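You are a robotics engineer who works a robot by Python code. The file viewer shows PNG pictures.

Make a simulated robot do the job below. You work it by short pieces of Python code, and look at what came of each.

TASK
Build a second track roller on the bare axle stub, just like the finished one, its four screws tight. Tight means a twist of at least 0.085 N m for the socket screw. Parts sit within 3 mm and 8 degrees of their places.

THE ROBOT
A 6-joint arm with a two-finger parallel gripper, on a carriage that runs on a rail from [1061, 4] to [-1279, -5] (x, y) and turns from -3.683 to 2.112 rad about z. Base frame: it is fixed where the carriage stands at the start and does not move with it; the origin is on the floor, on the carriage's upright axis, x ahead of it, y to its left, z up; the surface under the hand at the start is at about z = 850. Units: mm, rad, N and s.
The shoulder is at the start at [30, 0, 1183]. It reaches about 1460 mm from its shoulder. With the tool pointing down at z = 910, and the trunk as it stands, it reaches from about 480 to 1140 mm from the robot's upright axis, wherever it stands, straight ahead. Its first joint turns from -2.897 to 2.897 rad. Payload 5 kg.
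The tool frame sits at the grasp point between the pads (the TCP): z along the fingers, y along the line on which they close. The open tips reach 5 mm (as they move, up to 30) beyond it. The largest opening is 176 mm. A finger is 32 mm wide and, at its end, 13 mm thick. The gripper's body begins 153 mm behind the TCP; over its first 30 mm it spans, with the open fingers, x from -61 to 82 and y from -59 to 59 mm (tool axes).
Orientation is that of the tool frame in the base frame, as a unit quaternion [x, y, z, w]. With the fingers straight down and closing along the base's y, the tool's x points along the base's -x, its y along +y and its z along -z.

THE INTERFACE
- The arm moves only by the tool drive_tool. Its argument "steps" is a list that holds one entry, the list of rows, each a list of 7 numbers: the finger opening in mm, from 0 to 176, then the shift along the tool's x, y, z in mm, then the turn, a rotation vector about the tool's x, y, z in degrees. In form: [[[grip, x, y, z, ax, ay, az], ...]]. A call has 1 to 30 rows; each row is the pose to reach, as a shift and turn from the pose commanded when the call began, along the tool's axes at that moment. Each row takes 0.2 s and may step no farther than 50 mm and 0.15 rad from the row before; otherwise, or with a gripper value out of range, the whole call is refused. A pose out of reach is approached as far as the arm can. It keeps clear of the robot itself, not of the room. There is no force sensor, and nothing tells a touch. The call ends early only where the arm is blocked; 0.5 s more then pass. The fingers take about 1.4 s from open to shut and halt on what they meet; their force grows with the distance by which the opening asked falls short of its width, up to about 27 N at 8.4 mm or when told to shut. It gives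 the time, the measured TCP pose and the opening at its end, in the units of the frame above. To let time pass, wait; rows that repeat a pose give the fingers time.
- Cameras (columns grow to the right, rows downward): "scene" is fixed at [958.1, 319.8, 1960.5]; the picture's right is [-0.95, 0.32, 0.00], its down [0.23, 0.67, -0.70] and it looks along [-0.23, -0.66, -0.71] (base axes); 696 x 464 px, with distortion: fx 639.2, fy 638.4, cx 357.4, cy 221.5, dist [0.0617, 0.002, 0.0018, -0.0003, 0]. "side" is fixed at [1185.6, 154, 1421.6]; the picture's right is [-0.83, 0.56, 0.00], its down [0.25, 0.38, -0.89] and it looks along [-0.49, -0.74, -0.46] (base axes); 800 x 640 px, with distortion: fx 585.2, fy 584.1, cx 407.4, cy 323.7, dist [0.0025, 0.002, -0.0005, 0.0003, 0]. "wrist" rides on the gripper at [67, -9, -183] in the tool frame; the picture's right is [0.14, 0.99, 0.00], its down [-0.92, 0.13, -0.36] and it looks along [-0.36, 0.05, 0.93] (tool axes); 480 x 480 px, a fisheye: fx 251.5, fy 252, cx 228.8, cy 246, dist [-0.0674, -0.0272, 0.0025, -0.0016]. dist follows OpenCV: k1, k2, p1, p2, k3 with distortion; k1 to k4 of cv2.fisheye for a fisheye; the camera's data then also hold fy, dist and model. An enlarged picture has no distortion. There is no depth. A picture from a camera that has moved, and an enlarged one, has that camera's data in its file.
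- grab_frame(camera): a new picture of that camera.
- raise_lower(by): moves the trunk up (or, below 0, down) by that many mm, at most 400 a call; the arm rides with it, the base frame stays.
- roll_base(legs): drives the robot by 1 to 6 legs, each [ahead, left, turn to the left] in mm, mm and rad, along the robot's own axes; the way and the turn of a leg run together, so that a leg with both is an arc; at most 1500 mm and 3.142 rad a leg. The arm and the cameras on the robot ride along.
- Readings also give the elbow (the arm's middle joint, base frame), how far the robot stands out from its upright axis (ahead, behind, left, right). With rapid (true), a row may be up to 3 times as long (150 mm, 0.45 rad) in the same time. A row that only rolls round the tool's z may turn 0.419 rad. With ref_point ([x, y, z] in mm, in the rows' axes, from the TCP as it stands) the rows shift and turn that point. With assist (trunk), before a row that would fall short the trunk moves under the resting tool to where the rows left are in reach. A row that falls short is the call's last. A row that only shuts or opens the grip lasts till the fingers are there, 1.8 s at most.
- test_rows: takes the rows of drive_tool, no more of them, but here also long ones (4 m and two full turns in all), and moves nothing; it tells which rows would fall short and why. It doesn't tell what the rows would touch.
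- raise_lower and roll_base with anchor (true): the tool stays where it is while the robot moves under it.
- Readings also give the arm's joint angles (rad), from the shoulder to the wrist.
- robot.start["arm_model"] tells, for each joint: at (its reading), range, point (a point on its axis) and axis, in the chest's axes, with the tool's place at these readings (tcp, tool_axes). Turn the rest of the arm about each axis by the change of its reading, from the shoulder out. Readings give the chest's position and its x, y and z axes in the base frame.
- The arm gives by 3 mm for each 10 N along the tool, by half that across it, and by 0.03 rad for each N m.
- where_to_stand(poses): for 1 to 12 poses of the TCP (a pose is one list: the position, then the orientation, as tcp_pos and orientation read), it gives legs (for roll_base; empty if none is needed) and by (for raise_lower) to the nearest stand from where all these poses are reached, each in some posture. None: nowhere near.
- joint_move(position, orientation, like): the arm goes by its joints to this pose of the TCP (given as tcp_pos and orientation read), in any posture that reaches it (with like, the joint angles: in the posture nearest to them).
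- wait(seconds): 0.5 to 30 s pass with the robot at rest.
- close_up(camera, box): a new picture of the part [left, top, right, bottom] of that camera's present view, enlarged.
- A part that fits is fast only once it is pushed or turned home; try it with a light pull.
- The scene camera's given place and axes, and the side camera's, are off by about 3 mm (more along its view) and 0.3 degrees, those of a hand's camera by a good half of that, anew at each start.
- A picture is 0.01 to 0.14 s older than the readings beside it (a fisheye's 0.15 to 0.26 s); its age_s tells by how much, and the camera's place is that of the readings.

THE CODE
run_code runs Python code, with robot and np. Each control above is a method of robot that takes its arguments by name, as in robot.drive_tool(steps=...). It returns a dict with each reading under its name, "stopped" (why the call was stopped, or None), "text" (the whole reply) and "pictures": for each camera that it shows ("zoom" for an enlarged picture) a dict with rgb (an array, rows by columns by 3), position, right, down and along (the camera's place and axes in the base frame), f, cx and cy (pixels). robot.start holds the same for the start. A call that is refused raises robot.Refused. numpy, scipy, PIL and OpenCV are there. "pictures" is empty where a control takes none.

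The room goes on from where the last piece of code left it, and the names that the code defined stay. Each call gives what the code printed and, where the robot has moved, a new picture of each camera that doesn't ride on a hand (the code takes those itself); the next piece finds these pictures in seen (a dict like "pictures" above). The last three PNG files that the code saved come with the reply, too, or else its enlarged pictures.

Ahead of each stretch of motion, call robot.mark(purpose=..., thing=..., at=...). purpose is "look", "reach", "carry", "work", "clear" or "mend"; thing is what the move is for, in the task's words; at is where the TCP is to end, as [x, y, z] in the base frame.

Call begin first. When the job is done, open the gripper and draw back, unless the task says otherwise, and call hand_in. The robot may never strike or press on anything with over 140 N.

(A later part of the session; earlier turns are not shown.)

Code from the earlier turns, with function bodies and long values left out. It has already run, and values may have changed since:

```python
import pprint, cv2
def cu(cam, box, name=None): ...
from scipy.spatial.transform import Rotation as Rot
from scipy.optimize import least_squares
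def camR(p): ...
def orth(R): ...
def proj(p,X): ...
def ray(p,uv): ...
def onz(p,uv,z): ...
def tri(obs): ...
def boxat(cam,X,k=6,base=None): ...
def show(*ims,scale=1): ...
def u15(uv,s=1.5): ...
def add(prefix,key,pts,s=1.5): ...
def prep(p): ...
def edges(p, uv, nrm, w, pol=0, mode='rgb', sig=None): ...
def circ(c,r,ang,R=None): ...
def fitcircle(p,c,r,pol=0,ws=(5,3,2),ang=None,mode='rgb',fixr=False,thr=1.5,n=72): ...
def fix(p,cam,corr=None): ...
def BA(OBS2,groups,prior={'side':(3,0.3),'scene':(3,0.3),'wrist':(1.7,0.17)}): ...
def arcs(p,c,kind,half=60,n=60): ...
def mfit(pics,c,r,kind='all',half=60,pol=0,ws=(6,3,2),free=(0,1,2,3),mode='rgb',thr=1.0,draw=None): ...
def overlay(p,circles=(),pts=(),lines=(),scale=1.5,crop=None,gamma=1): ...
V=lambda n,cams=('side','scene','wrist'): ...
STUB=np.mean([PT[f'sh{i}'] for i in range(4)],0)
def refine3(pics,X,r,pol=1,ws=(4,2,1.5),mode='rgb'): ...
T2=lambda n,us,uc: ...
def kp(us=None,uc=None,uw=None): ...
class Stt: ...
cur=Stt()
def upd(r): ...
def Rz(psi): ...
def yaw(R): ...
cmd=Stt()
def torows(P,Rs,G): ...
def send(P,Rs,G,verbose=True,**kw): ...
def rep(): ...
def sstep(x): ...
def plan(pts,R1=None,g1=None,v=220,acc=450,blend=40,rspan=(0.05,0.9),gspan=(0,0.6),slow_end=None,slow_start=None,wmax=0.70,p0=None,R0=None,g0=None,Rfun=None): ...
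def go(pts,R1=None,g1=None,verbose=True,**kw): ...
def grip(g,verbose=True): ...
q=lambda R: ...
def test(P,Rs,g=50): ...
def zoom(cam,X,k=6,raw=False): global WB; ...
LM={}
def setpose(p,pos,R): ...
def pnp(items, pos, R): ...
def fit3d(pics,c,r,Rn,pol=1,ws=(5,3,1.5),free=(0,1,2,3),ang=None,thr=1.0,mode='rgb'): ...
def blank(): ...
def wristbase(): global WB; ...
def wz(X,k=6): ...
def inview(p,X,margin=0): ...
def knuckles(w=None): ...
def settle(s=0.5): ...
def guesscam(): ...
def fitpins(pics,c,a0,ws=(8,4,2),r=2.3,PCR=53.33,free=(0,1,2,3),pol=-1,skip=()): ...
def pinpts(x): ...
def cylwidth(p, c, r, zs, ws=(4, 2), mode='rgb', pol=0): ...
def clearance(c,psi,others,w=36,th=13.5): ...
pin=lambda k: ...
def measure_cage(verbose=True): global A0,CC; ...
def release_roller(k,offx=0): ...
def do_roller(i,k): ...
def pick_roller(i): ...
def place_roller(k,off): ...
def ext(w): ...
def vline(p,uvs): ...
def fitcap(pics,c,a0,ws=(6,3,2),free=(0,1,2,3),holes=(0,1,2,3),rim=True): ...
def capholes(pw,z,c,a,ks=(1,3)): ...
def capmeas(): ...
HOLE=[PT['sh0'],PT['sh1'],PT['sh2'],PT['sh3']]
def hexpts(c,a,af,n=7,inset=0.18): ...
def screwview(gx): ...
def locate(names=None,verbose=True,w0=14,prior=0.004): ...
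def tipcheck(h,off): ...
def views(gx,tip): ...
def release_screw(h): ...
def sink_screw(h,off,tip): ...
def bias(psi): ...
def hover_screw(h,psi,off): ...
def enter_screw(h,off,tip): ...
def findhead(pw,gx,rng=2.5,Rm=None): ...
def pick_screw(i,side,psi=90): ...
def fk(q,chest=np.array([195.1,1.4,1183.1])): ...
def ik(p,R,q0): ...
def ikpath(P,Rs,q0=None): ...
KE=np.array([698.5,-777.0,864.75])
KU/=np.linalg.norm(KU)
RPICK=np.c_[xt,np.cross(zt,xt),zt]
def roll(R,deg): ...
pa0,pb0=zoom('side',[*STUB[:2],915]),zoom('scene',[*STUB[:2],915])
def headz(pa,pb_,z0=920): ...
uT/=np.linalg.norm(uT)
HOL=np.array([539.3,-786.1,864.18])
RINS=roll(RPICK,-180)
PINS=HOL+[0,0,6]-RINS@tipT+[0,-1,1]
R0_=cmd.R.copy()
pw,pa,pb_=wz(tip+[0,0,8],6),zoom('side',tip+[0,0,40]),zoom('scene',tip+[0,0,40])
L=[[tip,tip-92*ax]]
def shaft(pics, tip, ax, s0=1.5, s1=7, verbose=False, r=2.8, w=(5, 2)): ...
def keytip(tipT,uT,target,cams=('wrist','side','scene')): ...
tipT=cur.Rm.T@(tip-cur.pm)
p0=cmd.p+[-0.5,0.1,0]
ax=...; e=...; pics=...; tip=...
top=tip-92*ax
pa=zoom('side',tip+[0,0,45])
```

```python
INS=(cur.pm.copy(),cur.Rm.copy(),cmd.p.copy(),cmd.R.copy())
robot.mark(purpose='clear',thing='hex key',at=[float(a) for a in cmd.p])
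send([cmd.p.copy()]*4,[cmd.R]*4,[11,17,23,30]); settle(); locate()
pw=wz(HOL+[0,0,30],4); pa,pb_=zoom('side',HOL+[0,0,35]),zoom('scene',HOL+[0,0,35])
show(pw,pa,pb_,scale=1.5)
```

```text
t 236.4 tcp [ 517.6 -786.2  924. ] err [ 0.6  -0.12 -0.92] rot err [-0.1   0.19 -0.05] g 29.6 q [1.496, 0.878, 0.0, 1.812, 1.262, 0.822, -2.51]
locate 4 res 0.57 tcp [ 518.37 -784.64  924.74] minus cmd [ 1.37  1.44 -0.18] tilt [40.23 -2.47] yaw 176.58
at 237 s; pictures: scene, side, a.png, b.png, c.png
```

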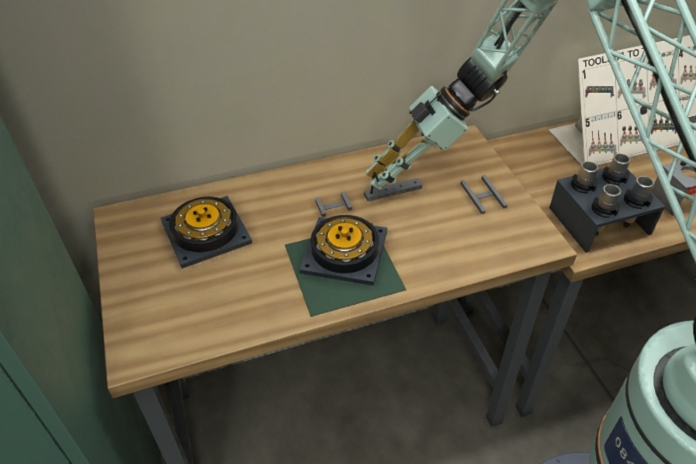

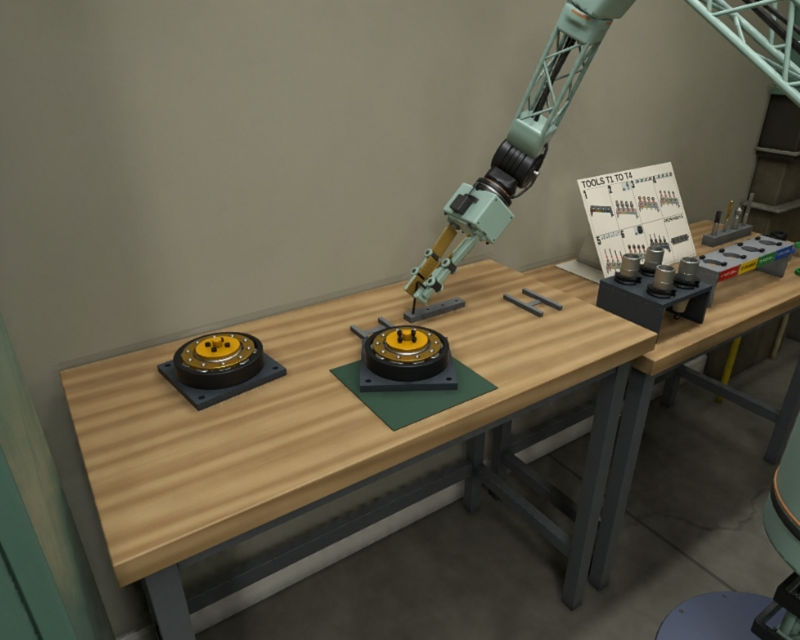

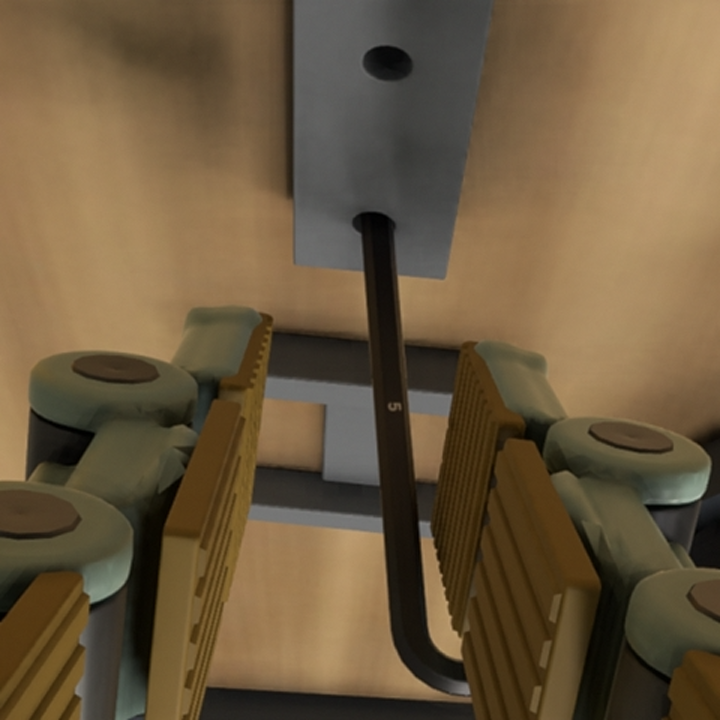

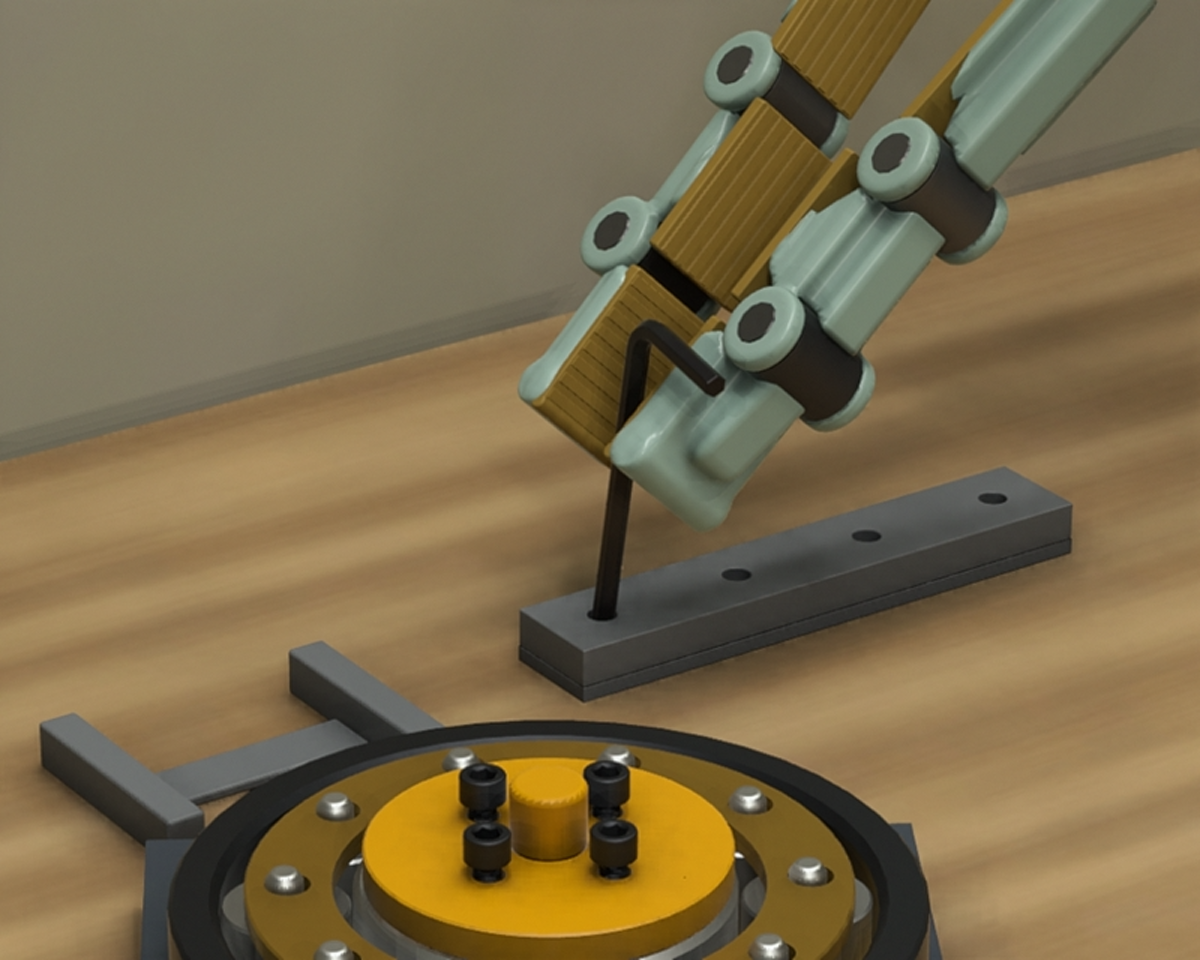

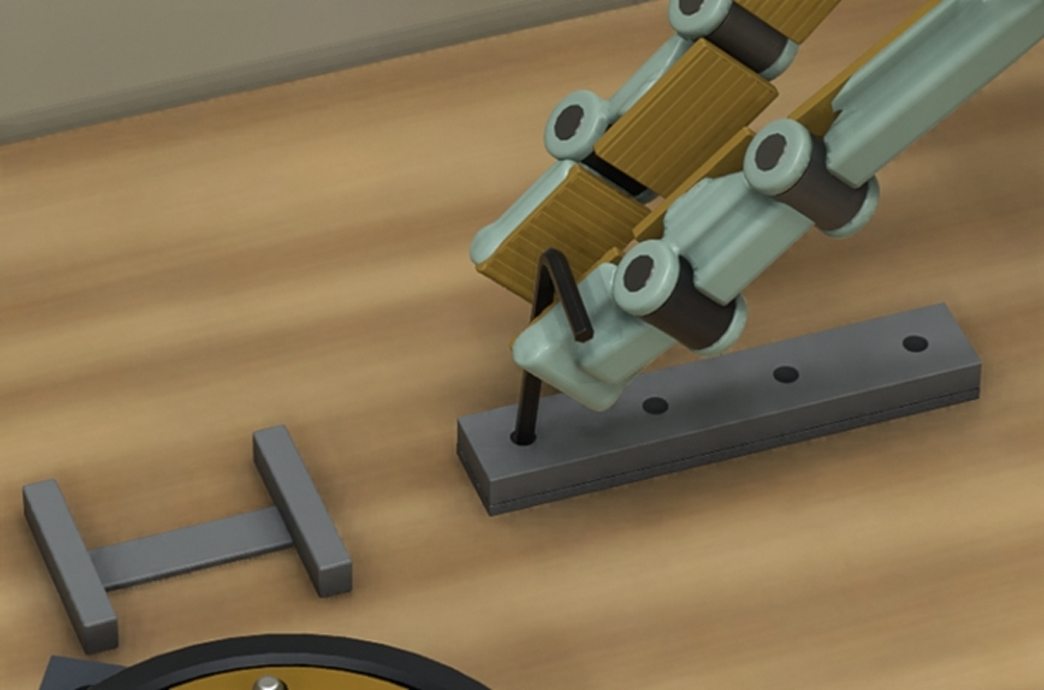

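```python
def centreline(p,P,ax,w):
    # image-side centre of a dark bar around points P (direction ax); returns uv of the centre, normals, half width
    d=P-p['position']; t=np.cross(ax,d); t/=np.linalg.norm(t,axis=1)[:,None]
    uv=proj(p,P); tt=proj(p,P+0.1*ax)-uv; v=proj(p,P+0.1*t)-uv
    nr=np.stack([tt[:,1],-tt[:,0]],1); nr/=np.linalg.norm(nr,axis=1)[:,None]; sc=np.abs((nr*v).sum(1))*10
    o=[];S=[]
    for sgn in (1,-1):
        off,stg=edges(p,uv+sgn*nr*(2.7*sc)[:,None],sgn*nr,w*sc.mean(),1,mode='log'); o.append(2.7*sc+off); S.append(stg)
    hw=(o[0]+o[1])/2/sc; ok=(S[0]>3)&(S[1]>3)&(hw>2.35)&(hw<3.1)
    return uv+nr*((o[0]-o[1])/2)[:,None],nr,ok,sc
def keypts(tip,Rk,sl,ss):
    # Rk columns: up along the long arm, along the short arm, normal
    return tip+np.outer(sl,Rk[:,0]), tip+92*Rk[:,0]+np.outer(ss,Rk[:,1])
def fitkey(views,tip,Rk,ws=(2.5,1.2,0.7),zfix=True):
    tip=np.array(tip,float)
    for w in ws:
        D=[]
        for p,sl,ss in views:
            PL,PS=keypts(tip,Rk,sl,ss)
            D.append((p,sl,ss,centreline(p,PL,Rk[:,0],w),centreline(p,PS,Rk[:,1],w) if len(ss) else None))
        def f(x):
            R2=Rot.from_rotvec(x[3:]/90).as_matrix()@Rk; r=[x[:3]*[0.02,0.02,3 if zfix else 0.02],x[3:]*0.02]
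            for p,sl,ss,cl,cs in D:
                PL,PS=keypts(tip+x[:3],R2,sl,ss)
                for P,c in ((PL,cl),(PS,cs)):
                    if c is not None: r.append((((proj(p,P)-c[0])*c[1]).sum(1)/c[3])[c[2]])
            return np.concatenate(r)
        s=least_squares(f,np.zeros(6),loss='cauchy',f_scale=0.08); tip=tip+s.x[:3]; Rk=Rot.from_rotvec(s.x[3:]/90).as_matrix()@Rk
    print('key fit: n',[(int(d[3][2].sum()),int(d[4][2].sum()) if d[4] else 0) for d in D],'med %.3f'%np.median(np.abs(s.fun[6:])),'tip',tip,'up',np.degrees(Rk[:2,0]),'short az %.1f'%np.degrees(np.arctan2(Rk[1,1],Rk[0,1])))
    return tip,Rk
def keyframe(up,az):
    up=np.array(up,float); up/=np.linalg.norm(up); v=np.array([np.cos(np.radians(az)),np.sin(np.radians(az)),0]); v-=up*(v@up); v/=np.linalg.norm(v); return np.c_[up,v,np.cross(up,v)]
A_=lambda a,b:np.arange(a,b,1.0)
top=tri([(pa,u15((724-9,384-1))),(pb_,u15((584,333)))])[0]; print('short end',top)
t0=np.array([539.3,-786.9,854.3]); Rk=keyframe([0,0.155,1],86)
vw=[(pw,A_(14,80),A_(0,0)),(pa,np.r_[A_(14,44),A_(66,82)],A_(10,29)),(pb_,np.r_[A_(14,34),A_(68,80)],A_(14,29))]
tipk,Rk=fitkey(vw,t0,Rk,ws=(3,2,1.2,0.7))
KLn=lambda t,R:[t,t+92*R[:,0],t+92*R[:,0]+32*R[:,1]]
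show(np.hstack([overlay(p,lines=[KLn(tipk,Rk)],scale=2,crop=(tipk+45*Rk[:,0],250,230 if p is not pw else 230),gamma=0.7) for p in (pa,pb_)]),overlay(pw,lines=[KLn(tipk,Rk)],scale=1.5,gamma=0.7))
```

```text
short end [ 539.36 -740.64  941.32]
key fit: n [(57, 0), (44, 19), (21, 10)] med 0.025 tip [ 539.6  -786.74  854.3 ] up [-1.55  8.49] short az 86.3
at 237 s; pictures: a.png, b.png
```

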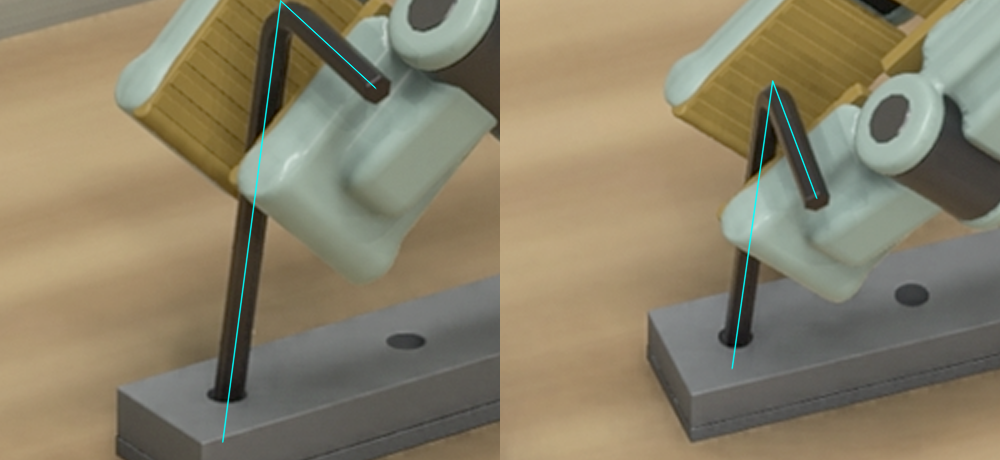

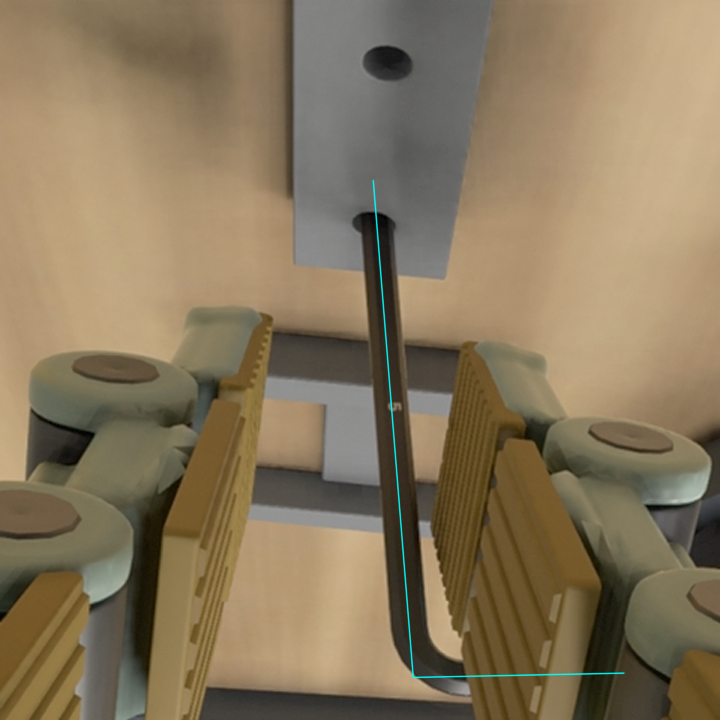

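```python
def fingerdist(p,R,g,pts):
    d=(pts-p)@R; e=ext(g); best=1e9
    for (x0,y0,y1,z0,z1) in ((16,g/2,g/2+14,e-45,e),(19,g/2+3,g/2+32,e-110,e-33),(62,0,62,-260,-150)):
        dx=np.maximum(np.abs(d[:,0])-x0,0); ay=np.abs(d[:,1]); dy=np.maximum(np.maximum(y0-ay,ay-y1),0); dz=np.maximum(np.maximum(z0-d[:,2],d[:,2]-z1),0)
        best=min(best,np.sqrt(dx**2+dy**2+dz**2).min())
    return best
def keycloud(t,R): return np.vstack(keypts(t,R,A_(0,94),A_(0,34)))
def grasp2(tipk,Rk,x0=5,zt=89):
    z=-Rk[:,0]; x=-Rk[:,1]; R=np.c_[x,np.cross(z,x),z]; return tipk-R@[x0,0,zt],R
PG2,RG2=grasp2(tipk,Rk); print(PG2,yaw(RG2))
PRE=PG2-RG2[:,2]*42
wp=[cmd.p-cmd.R[:,2]*48,PRE+[-22,-6,32],PRE]
P_,R_,G_=plan(wp,RG2,22,v=120,blend=[20,25],rspan=(0.3,0.88),gspan=(0.3,1),slow_end=(6,25))
print(len(P_),np.array([fingerdist(p,R,g,keycloud(tipk,Rk))-2.9 for p,R,g in zip(P_,R_,G_)]))
Q=ikpath(P_,R_); print(Q[::2],Q[-1]); print(robot.test_rows(steps=[torows(P_,R_,G_)])['text'])
blank()
```

```text
[ 537.51 -768.62  941.55] -93.67056516107884
18 [ 0.43  5.44 12.52 16.62 19.84 19.93 19.69 20.53 22.   23.78 25.8  27.74 29.13 28.54 24.56 16.8  12.38 11.41]
[[ 1.51  0.87  0.    1.81  1.25  0.83 -2.5 ]
 [ 1.53  0.83  0.    1.82  1.19  0.85 -2.48]
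 [ 1.49  0.8   0.    1.76  0.97  0.83 -2.49]
 [ 1.45  0.78  0.    1.72  0.78  0.81 -2.52]
 [ 1.39  0.75  0.    1.7   0.6   0.78 -2.56]
 [ 1.33  0.72  0.    1.7   0.42  0.73 -2.61]
 [ 1.27  0.7   0.    1.72  0.23  0.67 -2.64]
 [ 1.21  0.68  0.    1.76  0.03  0.58 -2.65]
 [ 1.17  0.69  0.    1.78 -0.06  0.52 -2.63]] [ 1.17  0.69  0.    1.78 -0.07  0.52 -2.63]
every row is in reach
at 237 s; pictures: scene, side
```

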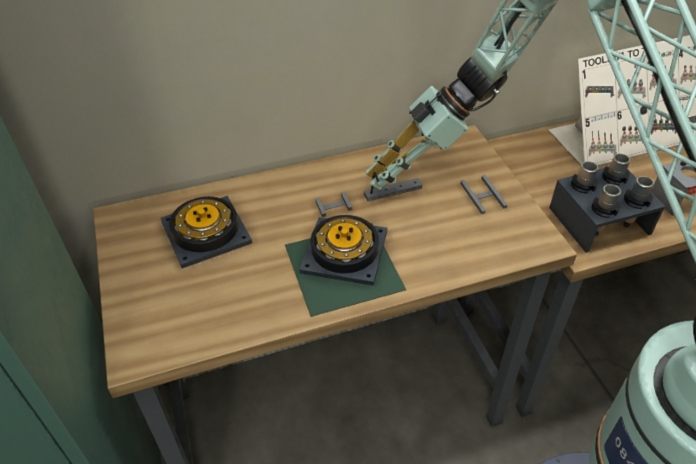

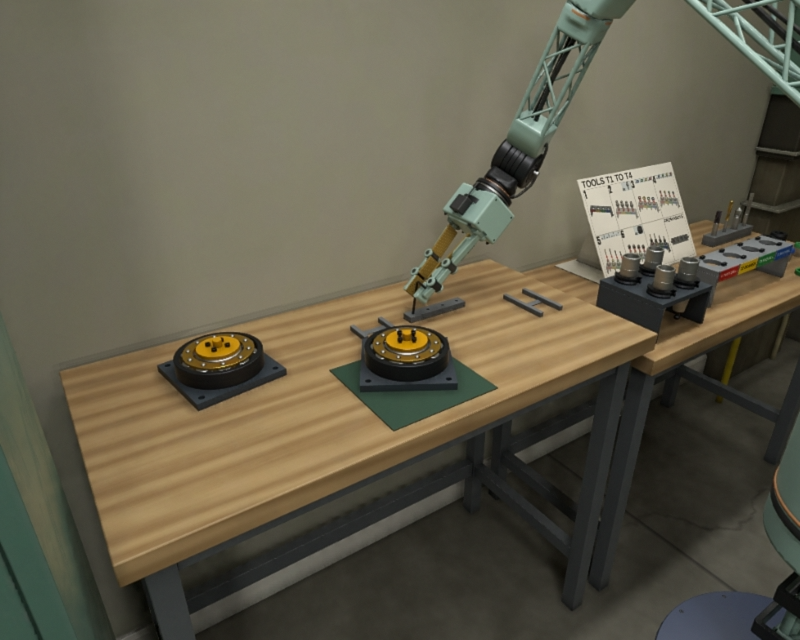

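```python
robot.mark(purpose='reach',thing='hex key',at=[float(a) for a in PG2])
wp=[cmd.p-cmd.R[:,2]*48+[0,5,0],PRE+[-22,-6,32],PRE]
go(wp,RG2,22,v=120,blend=[20,25],rspan=(0.3,0.88),gspan=(0.3,1),slow_end=(6,25)); settle(); locate()
pw=wz(HOL+[0,0,45],4); pa,pb_=zoom('side',HOL+[0,0,50]),zoom('scene',HOL+[0,0,50])
vw=[(pw,A_(14,78),A_(0,0)),(pa,A_(14,82),A_(10,29)),(pb_,A_(14,70),A_(14,29))]
tipk,Rk=fitkey(vw,tipk,Rk)
print('key in tool: tip',cur.Rm.T@(tipk-cur.pm),'axis deg',np.degrees(cur.Rm.T@-Rk[:,0])[:2],'short',np.degrees(cur.Rm.T@Rk[:,1]))
show(overlay(pw,lines=[KLn(tipk,Rk)],scale=1.5,gamma=0.7),overlay(pa,lines=[KLn(tipk,Rk)],scale=1.3,gamma=0.7))
```

```text
t 240.9 tcp [ 536.4 -763.5  982.3] err [ 0.02 -1.1  -0.77] rot err [0.2  0.19 0.09] g 21.6 q [1.171, 0.695, 0.0, 1.778, -0.066, 0.527, -2.625]
locate 8 res 0.91 tcp [ 536.44 -760.06  981.97] minus cmd [ 0.06  2.35 -1.1 ] tilt [ 1.37 -8.09] yaw -93.49
key fit: n [(60, 0), (68, 15), (56, 14)] med 0.026 tip [ 539.67 -786.67  854.11] up [-1.55  8.5 ] short az 86.7
key in tool: tip [  8.28  -0.61 130.38] axis deg [ 0.4  -0.21] short [-57.29   0.22   0.4 ]
at 241 s; pictures: scene, side, a.png, b.png
```

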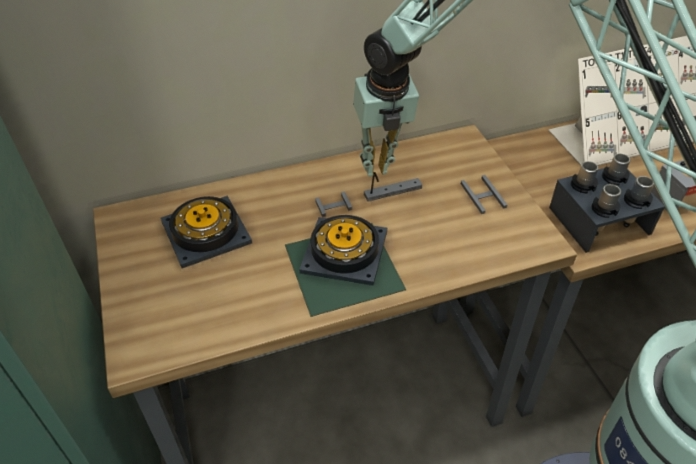

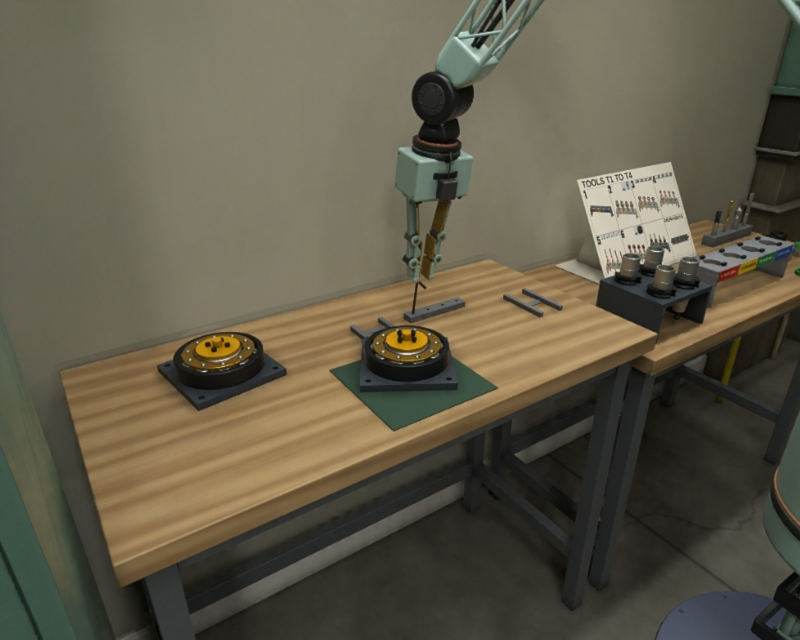

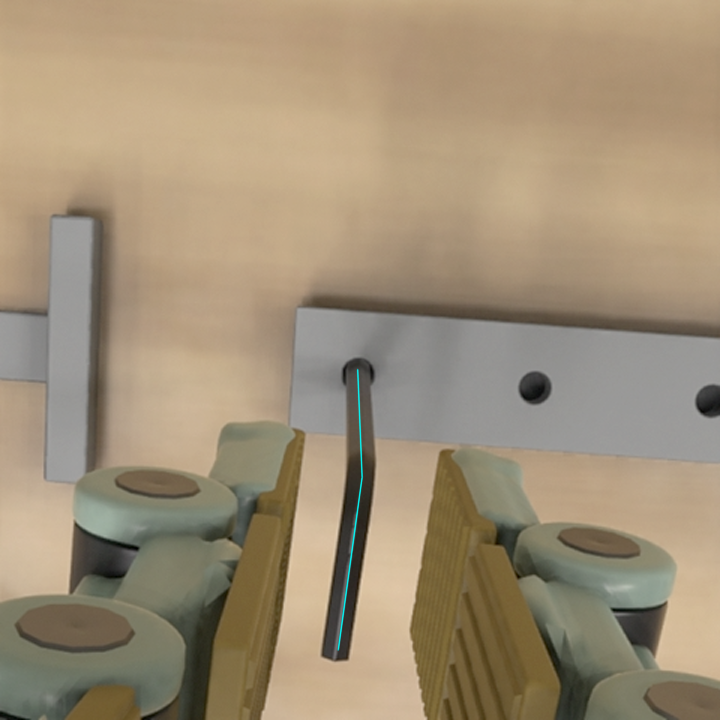

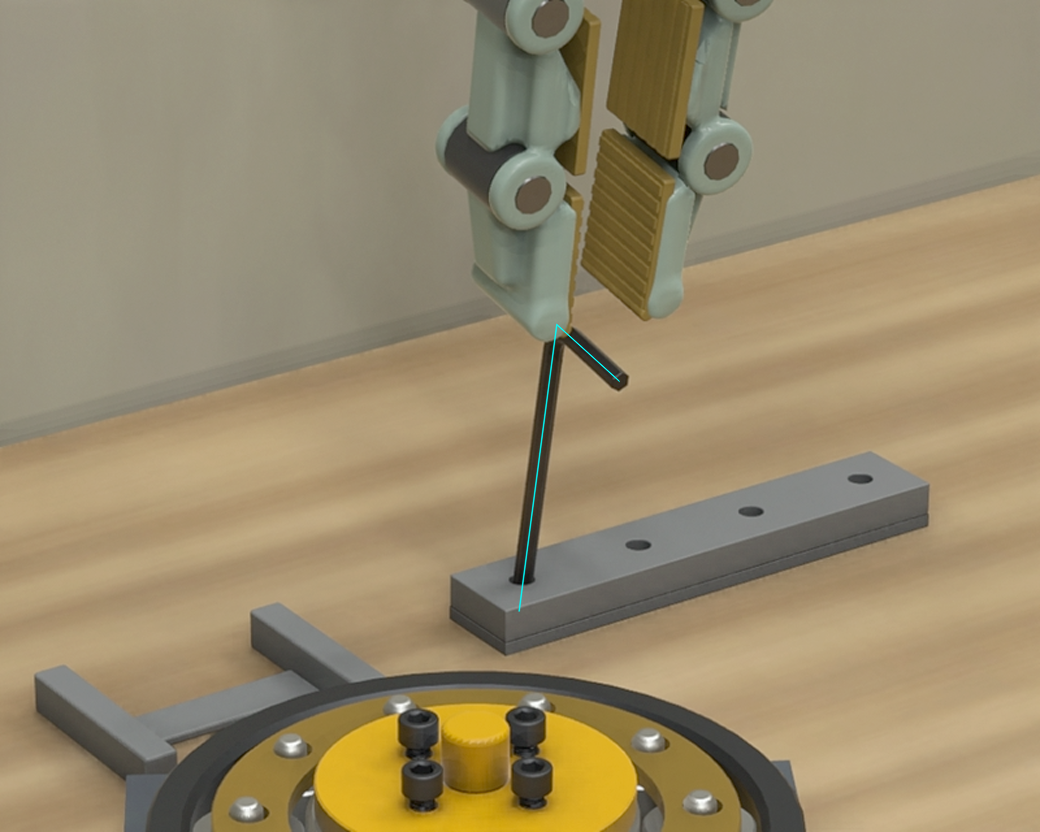

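```python
p1=cmd.p+cmd.R@[2.0,-0.45,0]
go([p1+cmd.R[:,2]*8,p1+cmd.R[:,2]*41.2],v=70,blend=6,slow_end=(5,25),verbose=False)
grip(0); locate()
pw=wz(HOL+[0,0,20],6); pa,pb_=zoom('side',HOL+[0,0,50]),zoom('scene',HOL+[0,0,50])
vw=[(pa,A_(14,52),A_(0,0)),(pb_,A_(14,42),A_(0,0))]
t2,R2=fitkey(vw,tipk,Rk)
print('key in tool: tip',cur.Rm.T@(t2-cur.pm),'axis deg',np.degrees(cur.Rm.T@-R2[:,0])[:2])
show(overlay(pw,lines=[KLn(t2,R2)],scale=1.5,gamma=0.7),overlay(pa,lines=[KLn(t2,R2)],scale=1.3,gamma=0.7))
```

```text
t 243.5 tcp [ 537.5 -770.7  942.8] err [-0.31 -0.19  0.15] rot err [ 0.04  0.18 -0.07] g 5.0 q [1.171, 0.747, 0.0, 1.777, -0.08, 0.473, -2.611]
locate 5 res 0.53 tcp [ 539.2  -768.01  942.02] minus cmd [ 1.39  2.49 -0.63] tilt [ 1.15 -8.18] yaw -93.28
key fit: n [(36, 0), (22, 0)] med 0.009 tip [ 539.84 -786.96  854.11] up [-1.76  7.97] short az 86.7
key in tool: tip [ 6.24  0.79 89.71] axis deg [-0.25 -0.6 ]
at 244 s; pictures: scene, side, a.png, b.png
```

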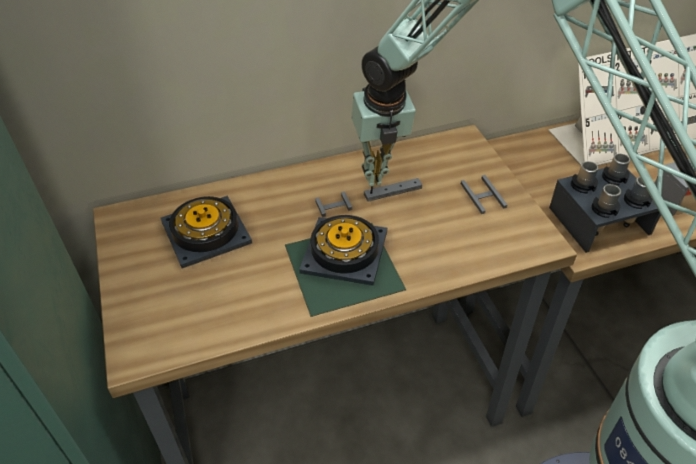

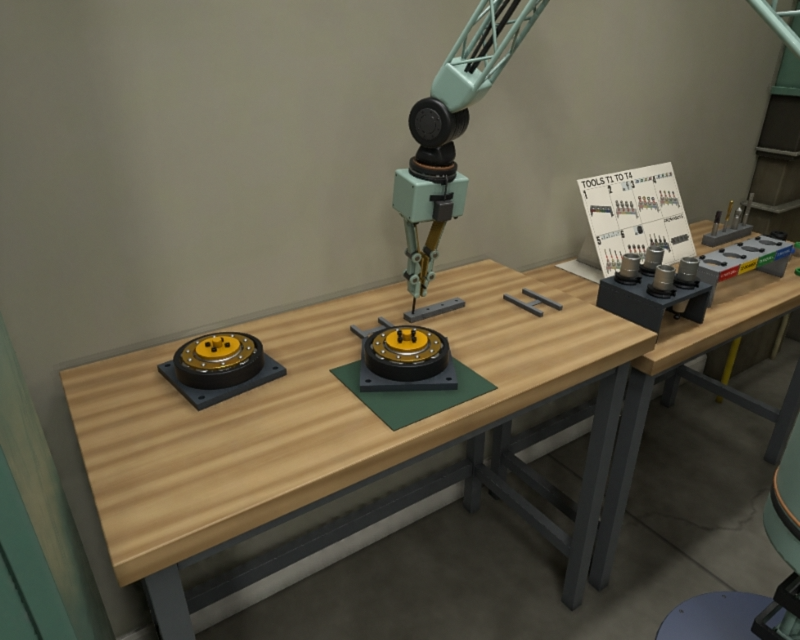

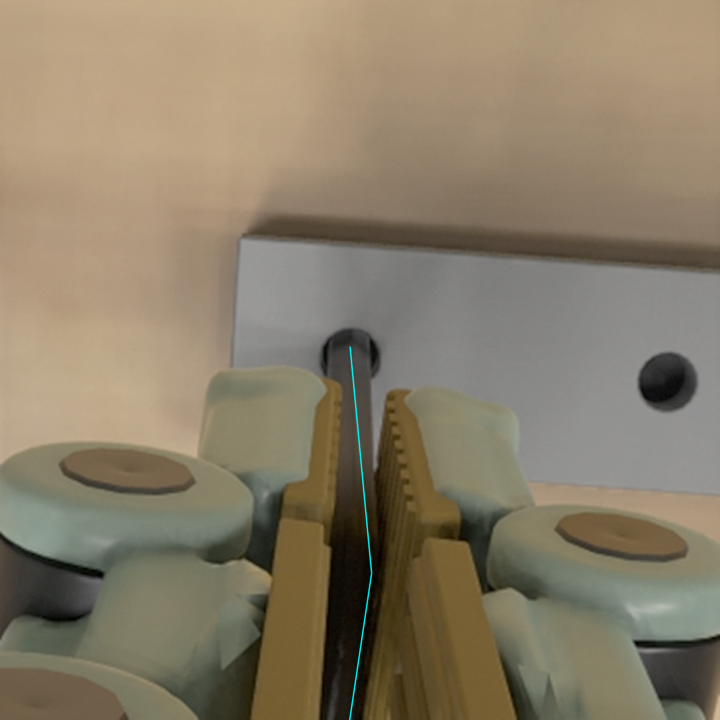

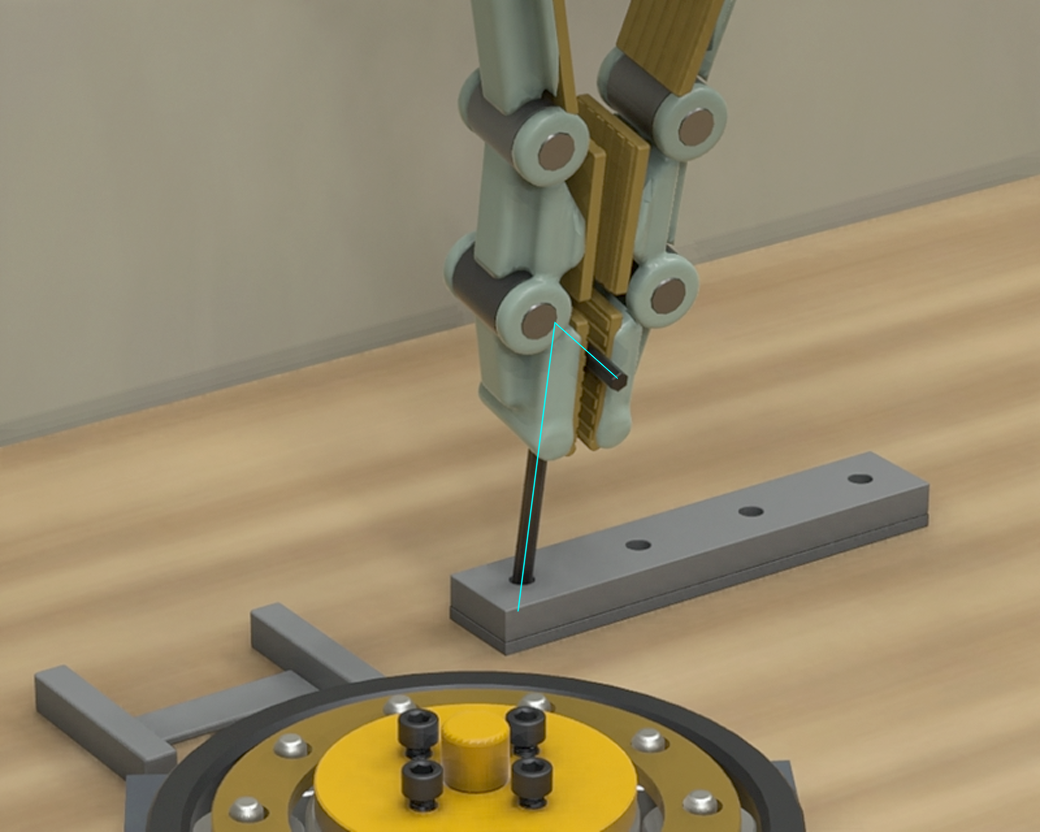

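```python
G2=(cur.pm.copy(),cur.Rm.copy(),cmd.p.copy(),cmd.R.copy())
LM.pop('hh0',None)
tipT=np.array([6.3,0.1,89.7]); uT=np.array([0,0,1.])
psi=283.9
tg=np.r_[HOLE[0][:2],919.85+4.5]-Rz(psi)@tipT-bias(psi)+[0,0,0.8]
robot.mark(purpose='carry',thing='hex key',at=[float(a) for a in tg])
p0=cmd.p-cmd.R[:,2]*22
P_,R_,G_=plan([p0,p0+[25,30,66],tg+[0,0,20],tg],Rz(psi),v=150,blend=[8,35,14],rspan=(0.12,0.85),slow_start=(12,25),slow_end=(6,18))
Q=ikpath(P_,R_); print(Q[:,6]); print(np.array([p+R@tipT for p,R in zip(P_,R_)])[::2])
send(P_,R_,G_); settle(); locate()
tip=cur.pm+cur.Rm@tipT; print(tip-np.r_[HOLE[0][:2],919.85])
pw=wz(np.r_[STUB[:2],920],6); pa,pb_=zoom('side',tip+[0,0,25]),zoom('scene',tip+[0,0,25])
Rk=np.c_[-cur.Rm[:,2],-cur.Rm[:,0],np.cross(cur.Rm[:,2],cur.Rm[:,0])]
t2,R2=fitkey([(pa,A_(3,54),A_(0,0)),(pb_,A_(4,44),A_(0,0)),(pw,A_(3,30),A_(0,0))],tip,Rk)
print('key in tool: tip',cur.Rm.T@(t2-cur.pm),'axis deg',np.degrees(cur.Rm.T@-R2[:,0])[:2])
show(overlay(pw,lines=[KLn(t2,R2)],scale=2,gamma=0.7),np.hstack([overlay(p,pts=[t2],scale=4,crop=(t2,300,250),gamma=0.7) for p in (pa,pb_)]))
```

```text
[-2.62 -2.62 -2.62 -2.62 -2.66 -2.69 -2.72 -2.75 -2.78 -2.81 -2.81 -2.79 -2.78 -2.78 -2.78]
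[[ 539.63 -789.4   858.91]
 [ 539.34 -787.82  869.45]
 [ 552.41 -769.3   910.87]
 [ 573.   -743.93  937.99]
 [ 607.75 -705.95  942.94]
 [ 648.62 -663.01  944.39]
 [ 666.08 -646.42  931.88]
 [ 666.09 -646.41  925.15]]
t 246.9 tcp [ 665.2 -639.9 1015.2] err [0.52 0.37 0.35] rot err [0.14 0.18 0.07] g 5.0 q [0.97, 0.658, 0.0, 1.759, 0.0, 0.726, -2.786]
locate 12 res 0.65 tcp [ 664.77 -637.58 1013.95] minus cmd [ 0.1   2.69 -0.9 ] tilt [-0.37  0.28] yaw -75.82
[-0.45  0.8   4.36]
key fit: n [(47, 0), (32, 0), (22, 0)] med 0.032 tip [ 665.58 -643.66  924.21] up [0.17 0.38] short az 104.2
key in tool: tip [ 6.67  0.27 89.7 ] axis deg [ 0.69 -0.03]
at 247 s; pictures: scene, side, a.png, b.png
```

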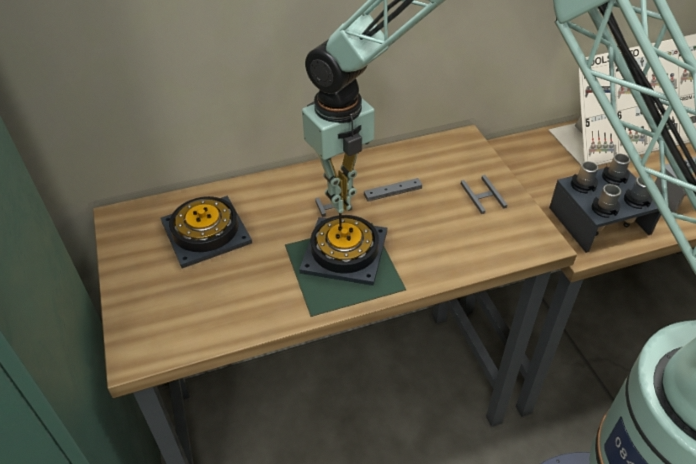

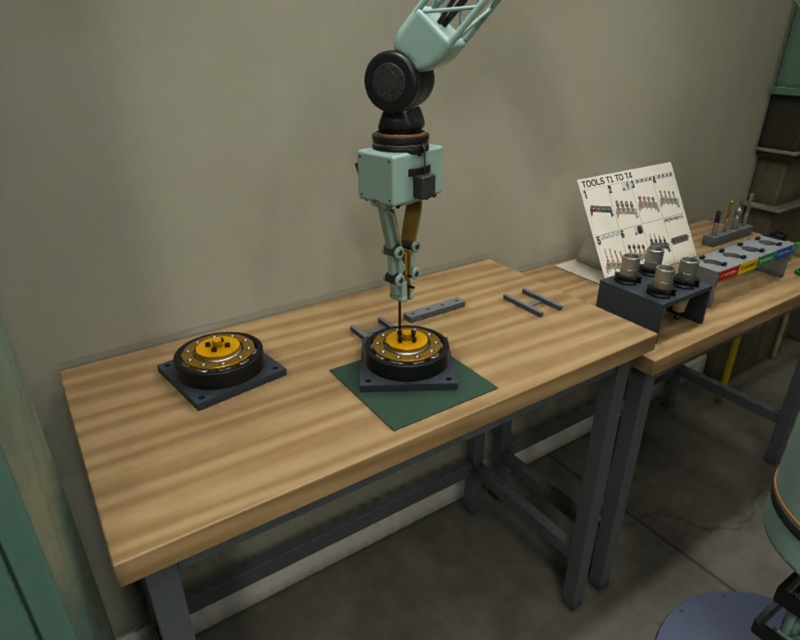

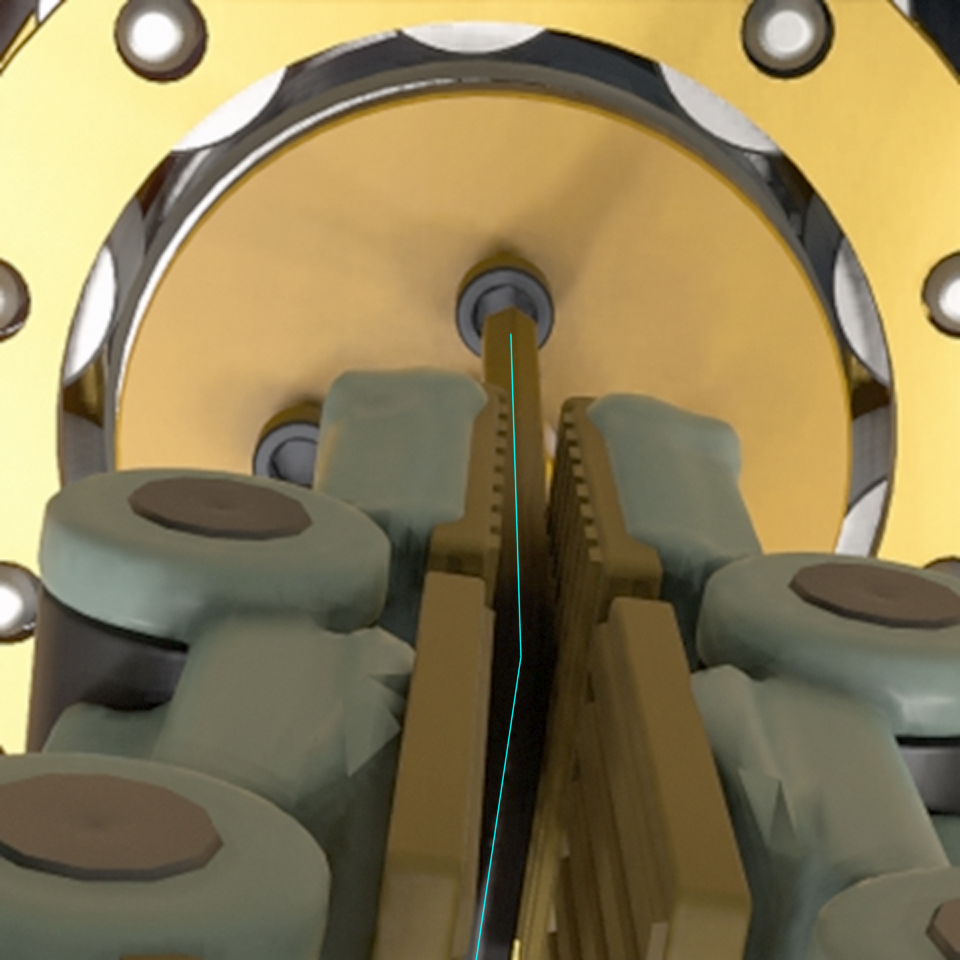

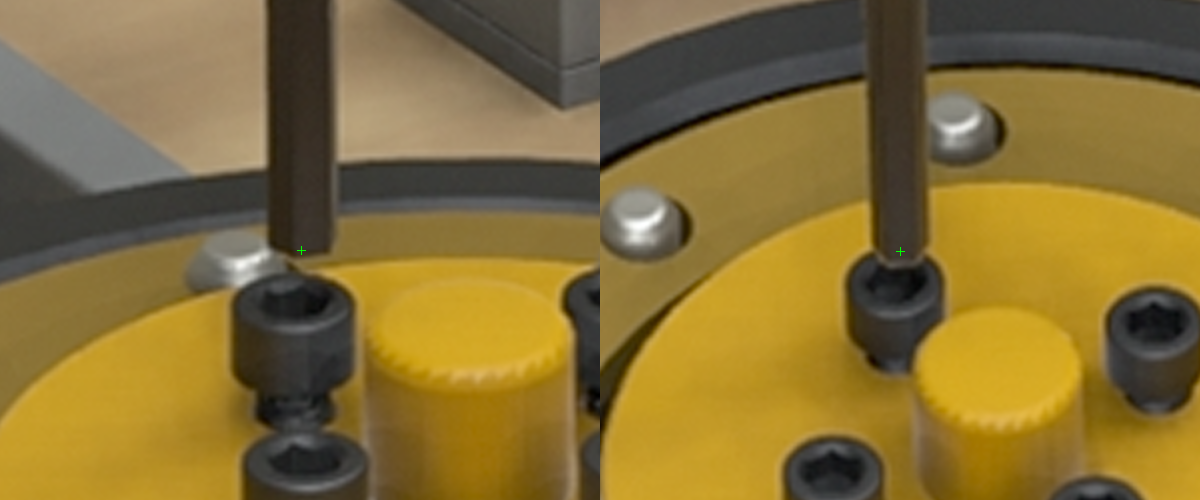

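```python
def rectify(p,c,half=8,res=0.04,R=np.eye(3),gamma=0.6):
    g=np.arange(-half,half+1e-6,res); X,Y=np.meshgrid(g,-g)
    P=np.array(c)+X.reshape(-1,1)*R[:,0]+Y.reshape(-1,1)*R[:,1]; uv=proj(p,P).reshape(len(g),len(g),2).astype(np.float32)
    im=cv2.remap(p['rgb'],uv[...,0],uv[...,1],cv2.INTER_CUBIC)
    return (255*(im/255.)**gamma).astype(np.uint8)
def drawhex(im,a,af,half=8,res=0.04,c=(0,0),col=(255,0,0)):
    for k in range(6):
        x,y=c[0]+af/np.sqrt(3)*np.cos(np.radians(a+60*k)),c[1]+af/np.sqrt(3)*np.sin(np.radians(a+60*k))
        cv2.circle(im,(int(round((x+half)/res)),int(round((half-y)/res))),2,col,-1)
    return im
def drawc(im,r,half=8,res=0.04,c=(0,0),col=(0,255,0)):
    for a in np.linspace(0,2*np.pi,24,endpoint=False):
        cv2.circle(im,(int(round((c[0]+r*np.cos(a)+half)/res)),int(round((half-c[1]-r*np.sin(a))/res))),1,col,-1)
    return im
HD=np.r_[HOLE[0][:2],919.85]; pw=wz(HD,6)
tipT=np.array([6.2,0.25,89.7]); tip=cur.pm+cur.Rm@tipT
f=fitcircle(pw,HD,4.75,pol=1,ws=(4,2),ang=np.radians(yaw(cur.Rm)+np.linspace(-125,125,60))); print(f['c']-HD,f['r'],f['rms'])
r1=np.hstack([drawc(drawhex(rectify(pw,HD),psi,5.3),4.75),drawhex(rectify(pw,tip),yaw(cur.Rm),5.0),drawc(drawhex(rectify(pa0,HD),psi,5.3),4.75),drawc(drawhex(rectify(pb0,HD),psi,5.3),4.75)])
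r2=np.hstack([drawc(drawhex(rectify(pb0,np.r_[HOLE[h][:2],919.85]),a_,5.3),4.75) for h,a_ in ((0,103.9),(1,13.9),(2,103.9),(3,13.9))])
show(np.vstack([r1,r2]))
```

```text
[ 0.21 -0.1   0.  ] 4.908362154603072 0.08411420260365793
at 247 s; pictures: a.png
```

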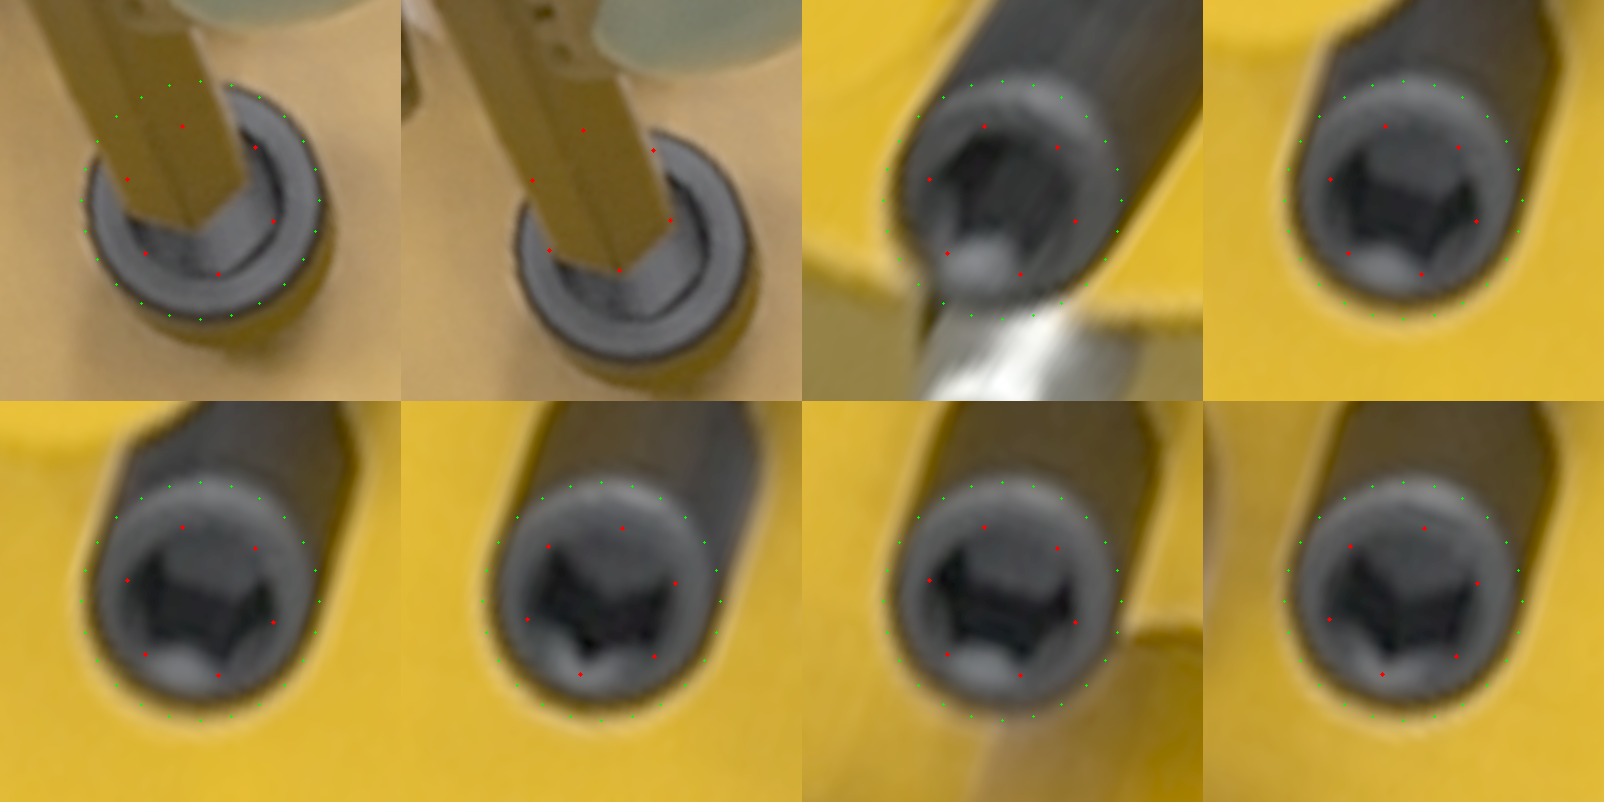

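```python
tipT=np.array([6.3,0.15,89.7])
HEAD=[np.r_[HOLE[h][:2],919.85] for h in range(4)]; HEAD[0][:2]+=[0.15,-0.05]
KLOG=[]
def ktip(h,tag='',view=False):
    locate(verbose=False); tip=cur.pm+cur.Rm@tipT; nom=cmd.p+cmd.R@tipT
    KLOG.append((tag,h,yaw(cmd.R),cmd.p.copy(),tip-HEAD[h],tip-nom,cur.g,cur.t))
    print(tag,'psi %.1f'%yaw(cmd.R),'tip-head',tip-HEAD[h],'tip-nominal',tip-nom,'yaw err %.2f'%((yaw(cur.Rm)-yaw(cmd.R)+180)%360-180),'g',cur.g,'n',cur.nlm)
    return tip
def kview(h,tip):
    pw=wz(HEAD[h],6); pa,pb_=zoom('side',HEAD[h]),zoom('scene',HEAD[h])
    a=drawc(rectify(pw,HEAD[h],R=cur.Rm[:,[1,0,2]]),4.75)[:400,:400]
    return np.hstack([a]+[overlay(p,[[*HEAD[h],4.75]],pts=[tip],scale=4,crop=(HEAD[h],200,200),gamma=0.7) for p in (pa,pb_)])
robot.mark(purpose='work',thing='socket screw',at=[float(a) for a in cmd.p+[0.7,-0.85,-7.5]])
tip=ktip(0,'hover'); e=HEAD[0]-tip
p0=cmd.p+[e[0],e[1],0]
go([p0+[0,0,-2],p0+[0,0,e[2]-1.3]],v=7,blend=1,verbose=False); settle()
tip=ktip(0,'touch'); show(kview(0,tip))
```

```text
hover psi -76.1 tip-head [-0.65  0.83  4.37] tip-nominal [-0.44  3.14 -0.93] yaw err 0.28 g 5.0 n 11
touch psi -76.1 tip-head [ 0.1  -0.44 -1.05] tip-nominal [-0.34  2.69 -0.68] yaw err 0.30 g 5.0 n 11
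at 249 s; pictures: scene, side, a.png
```

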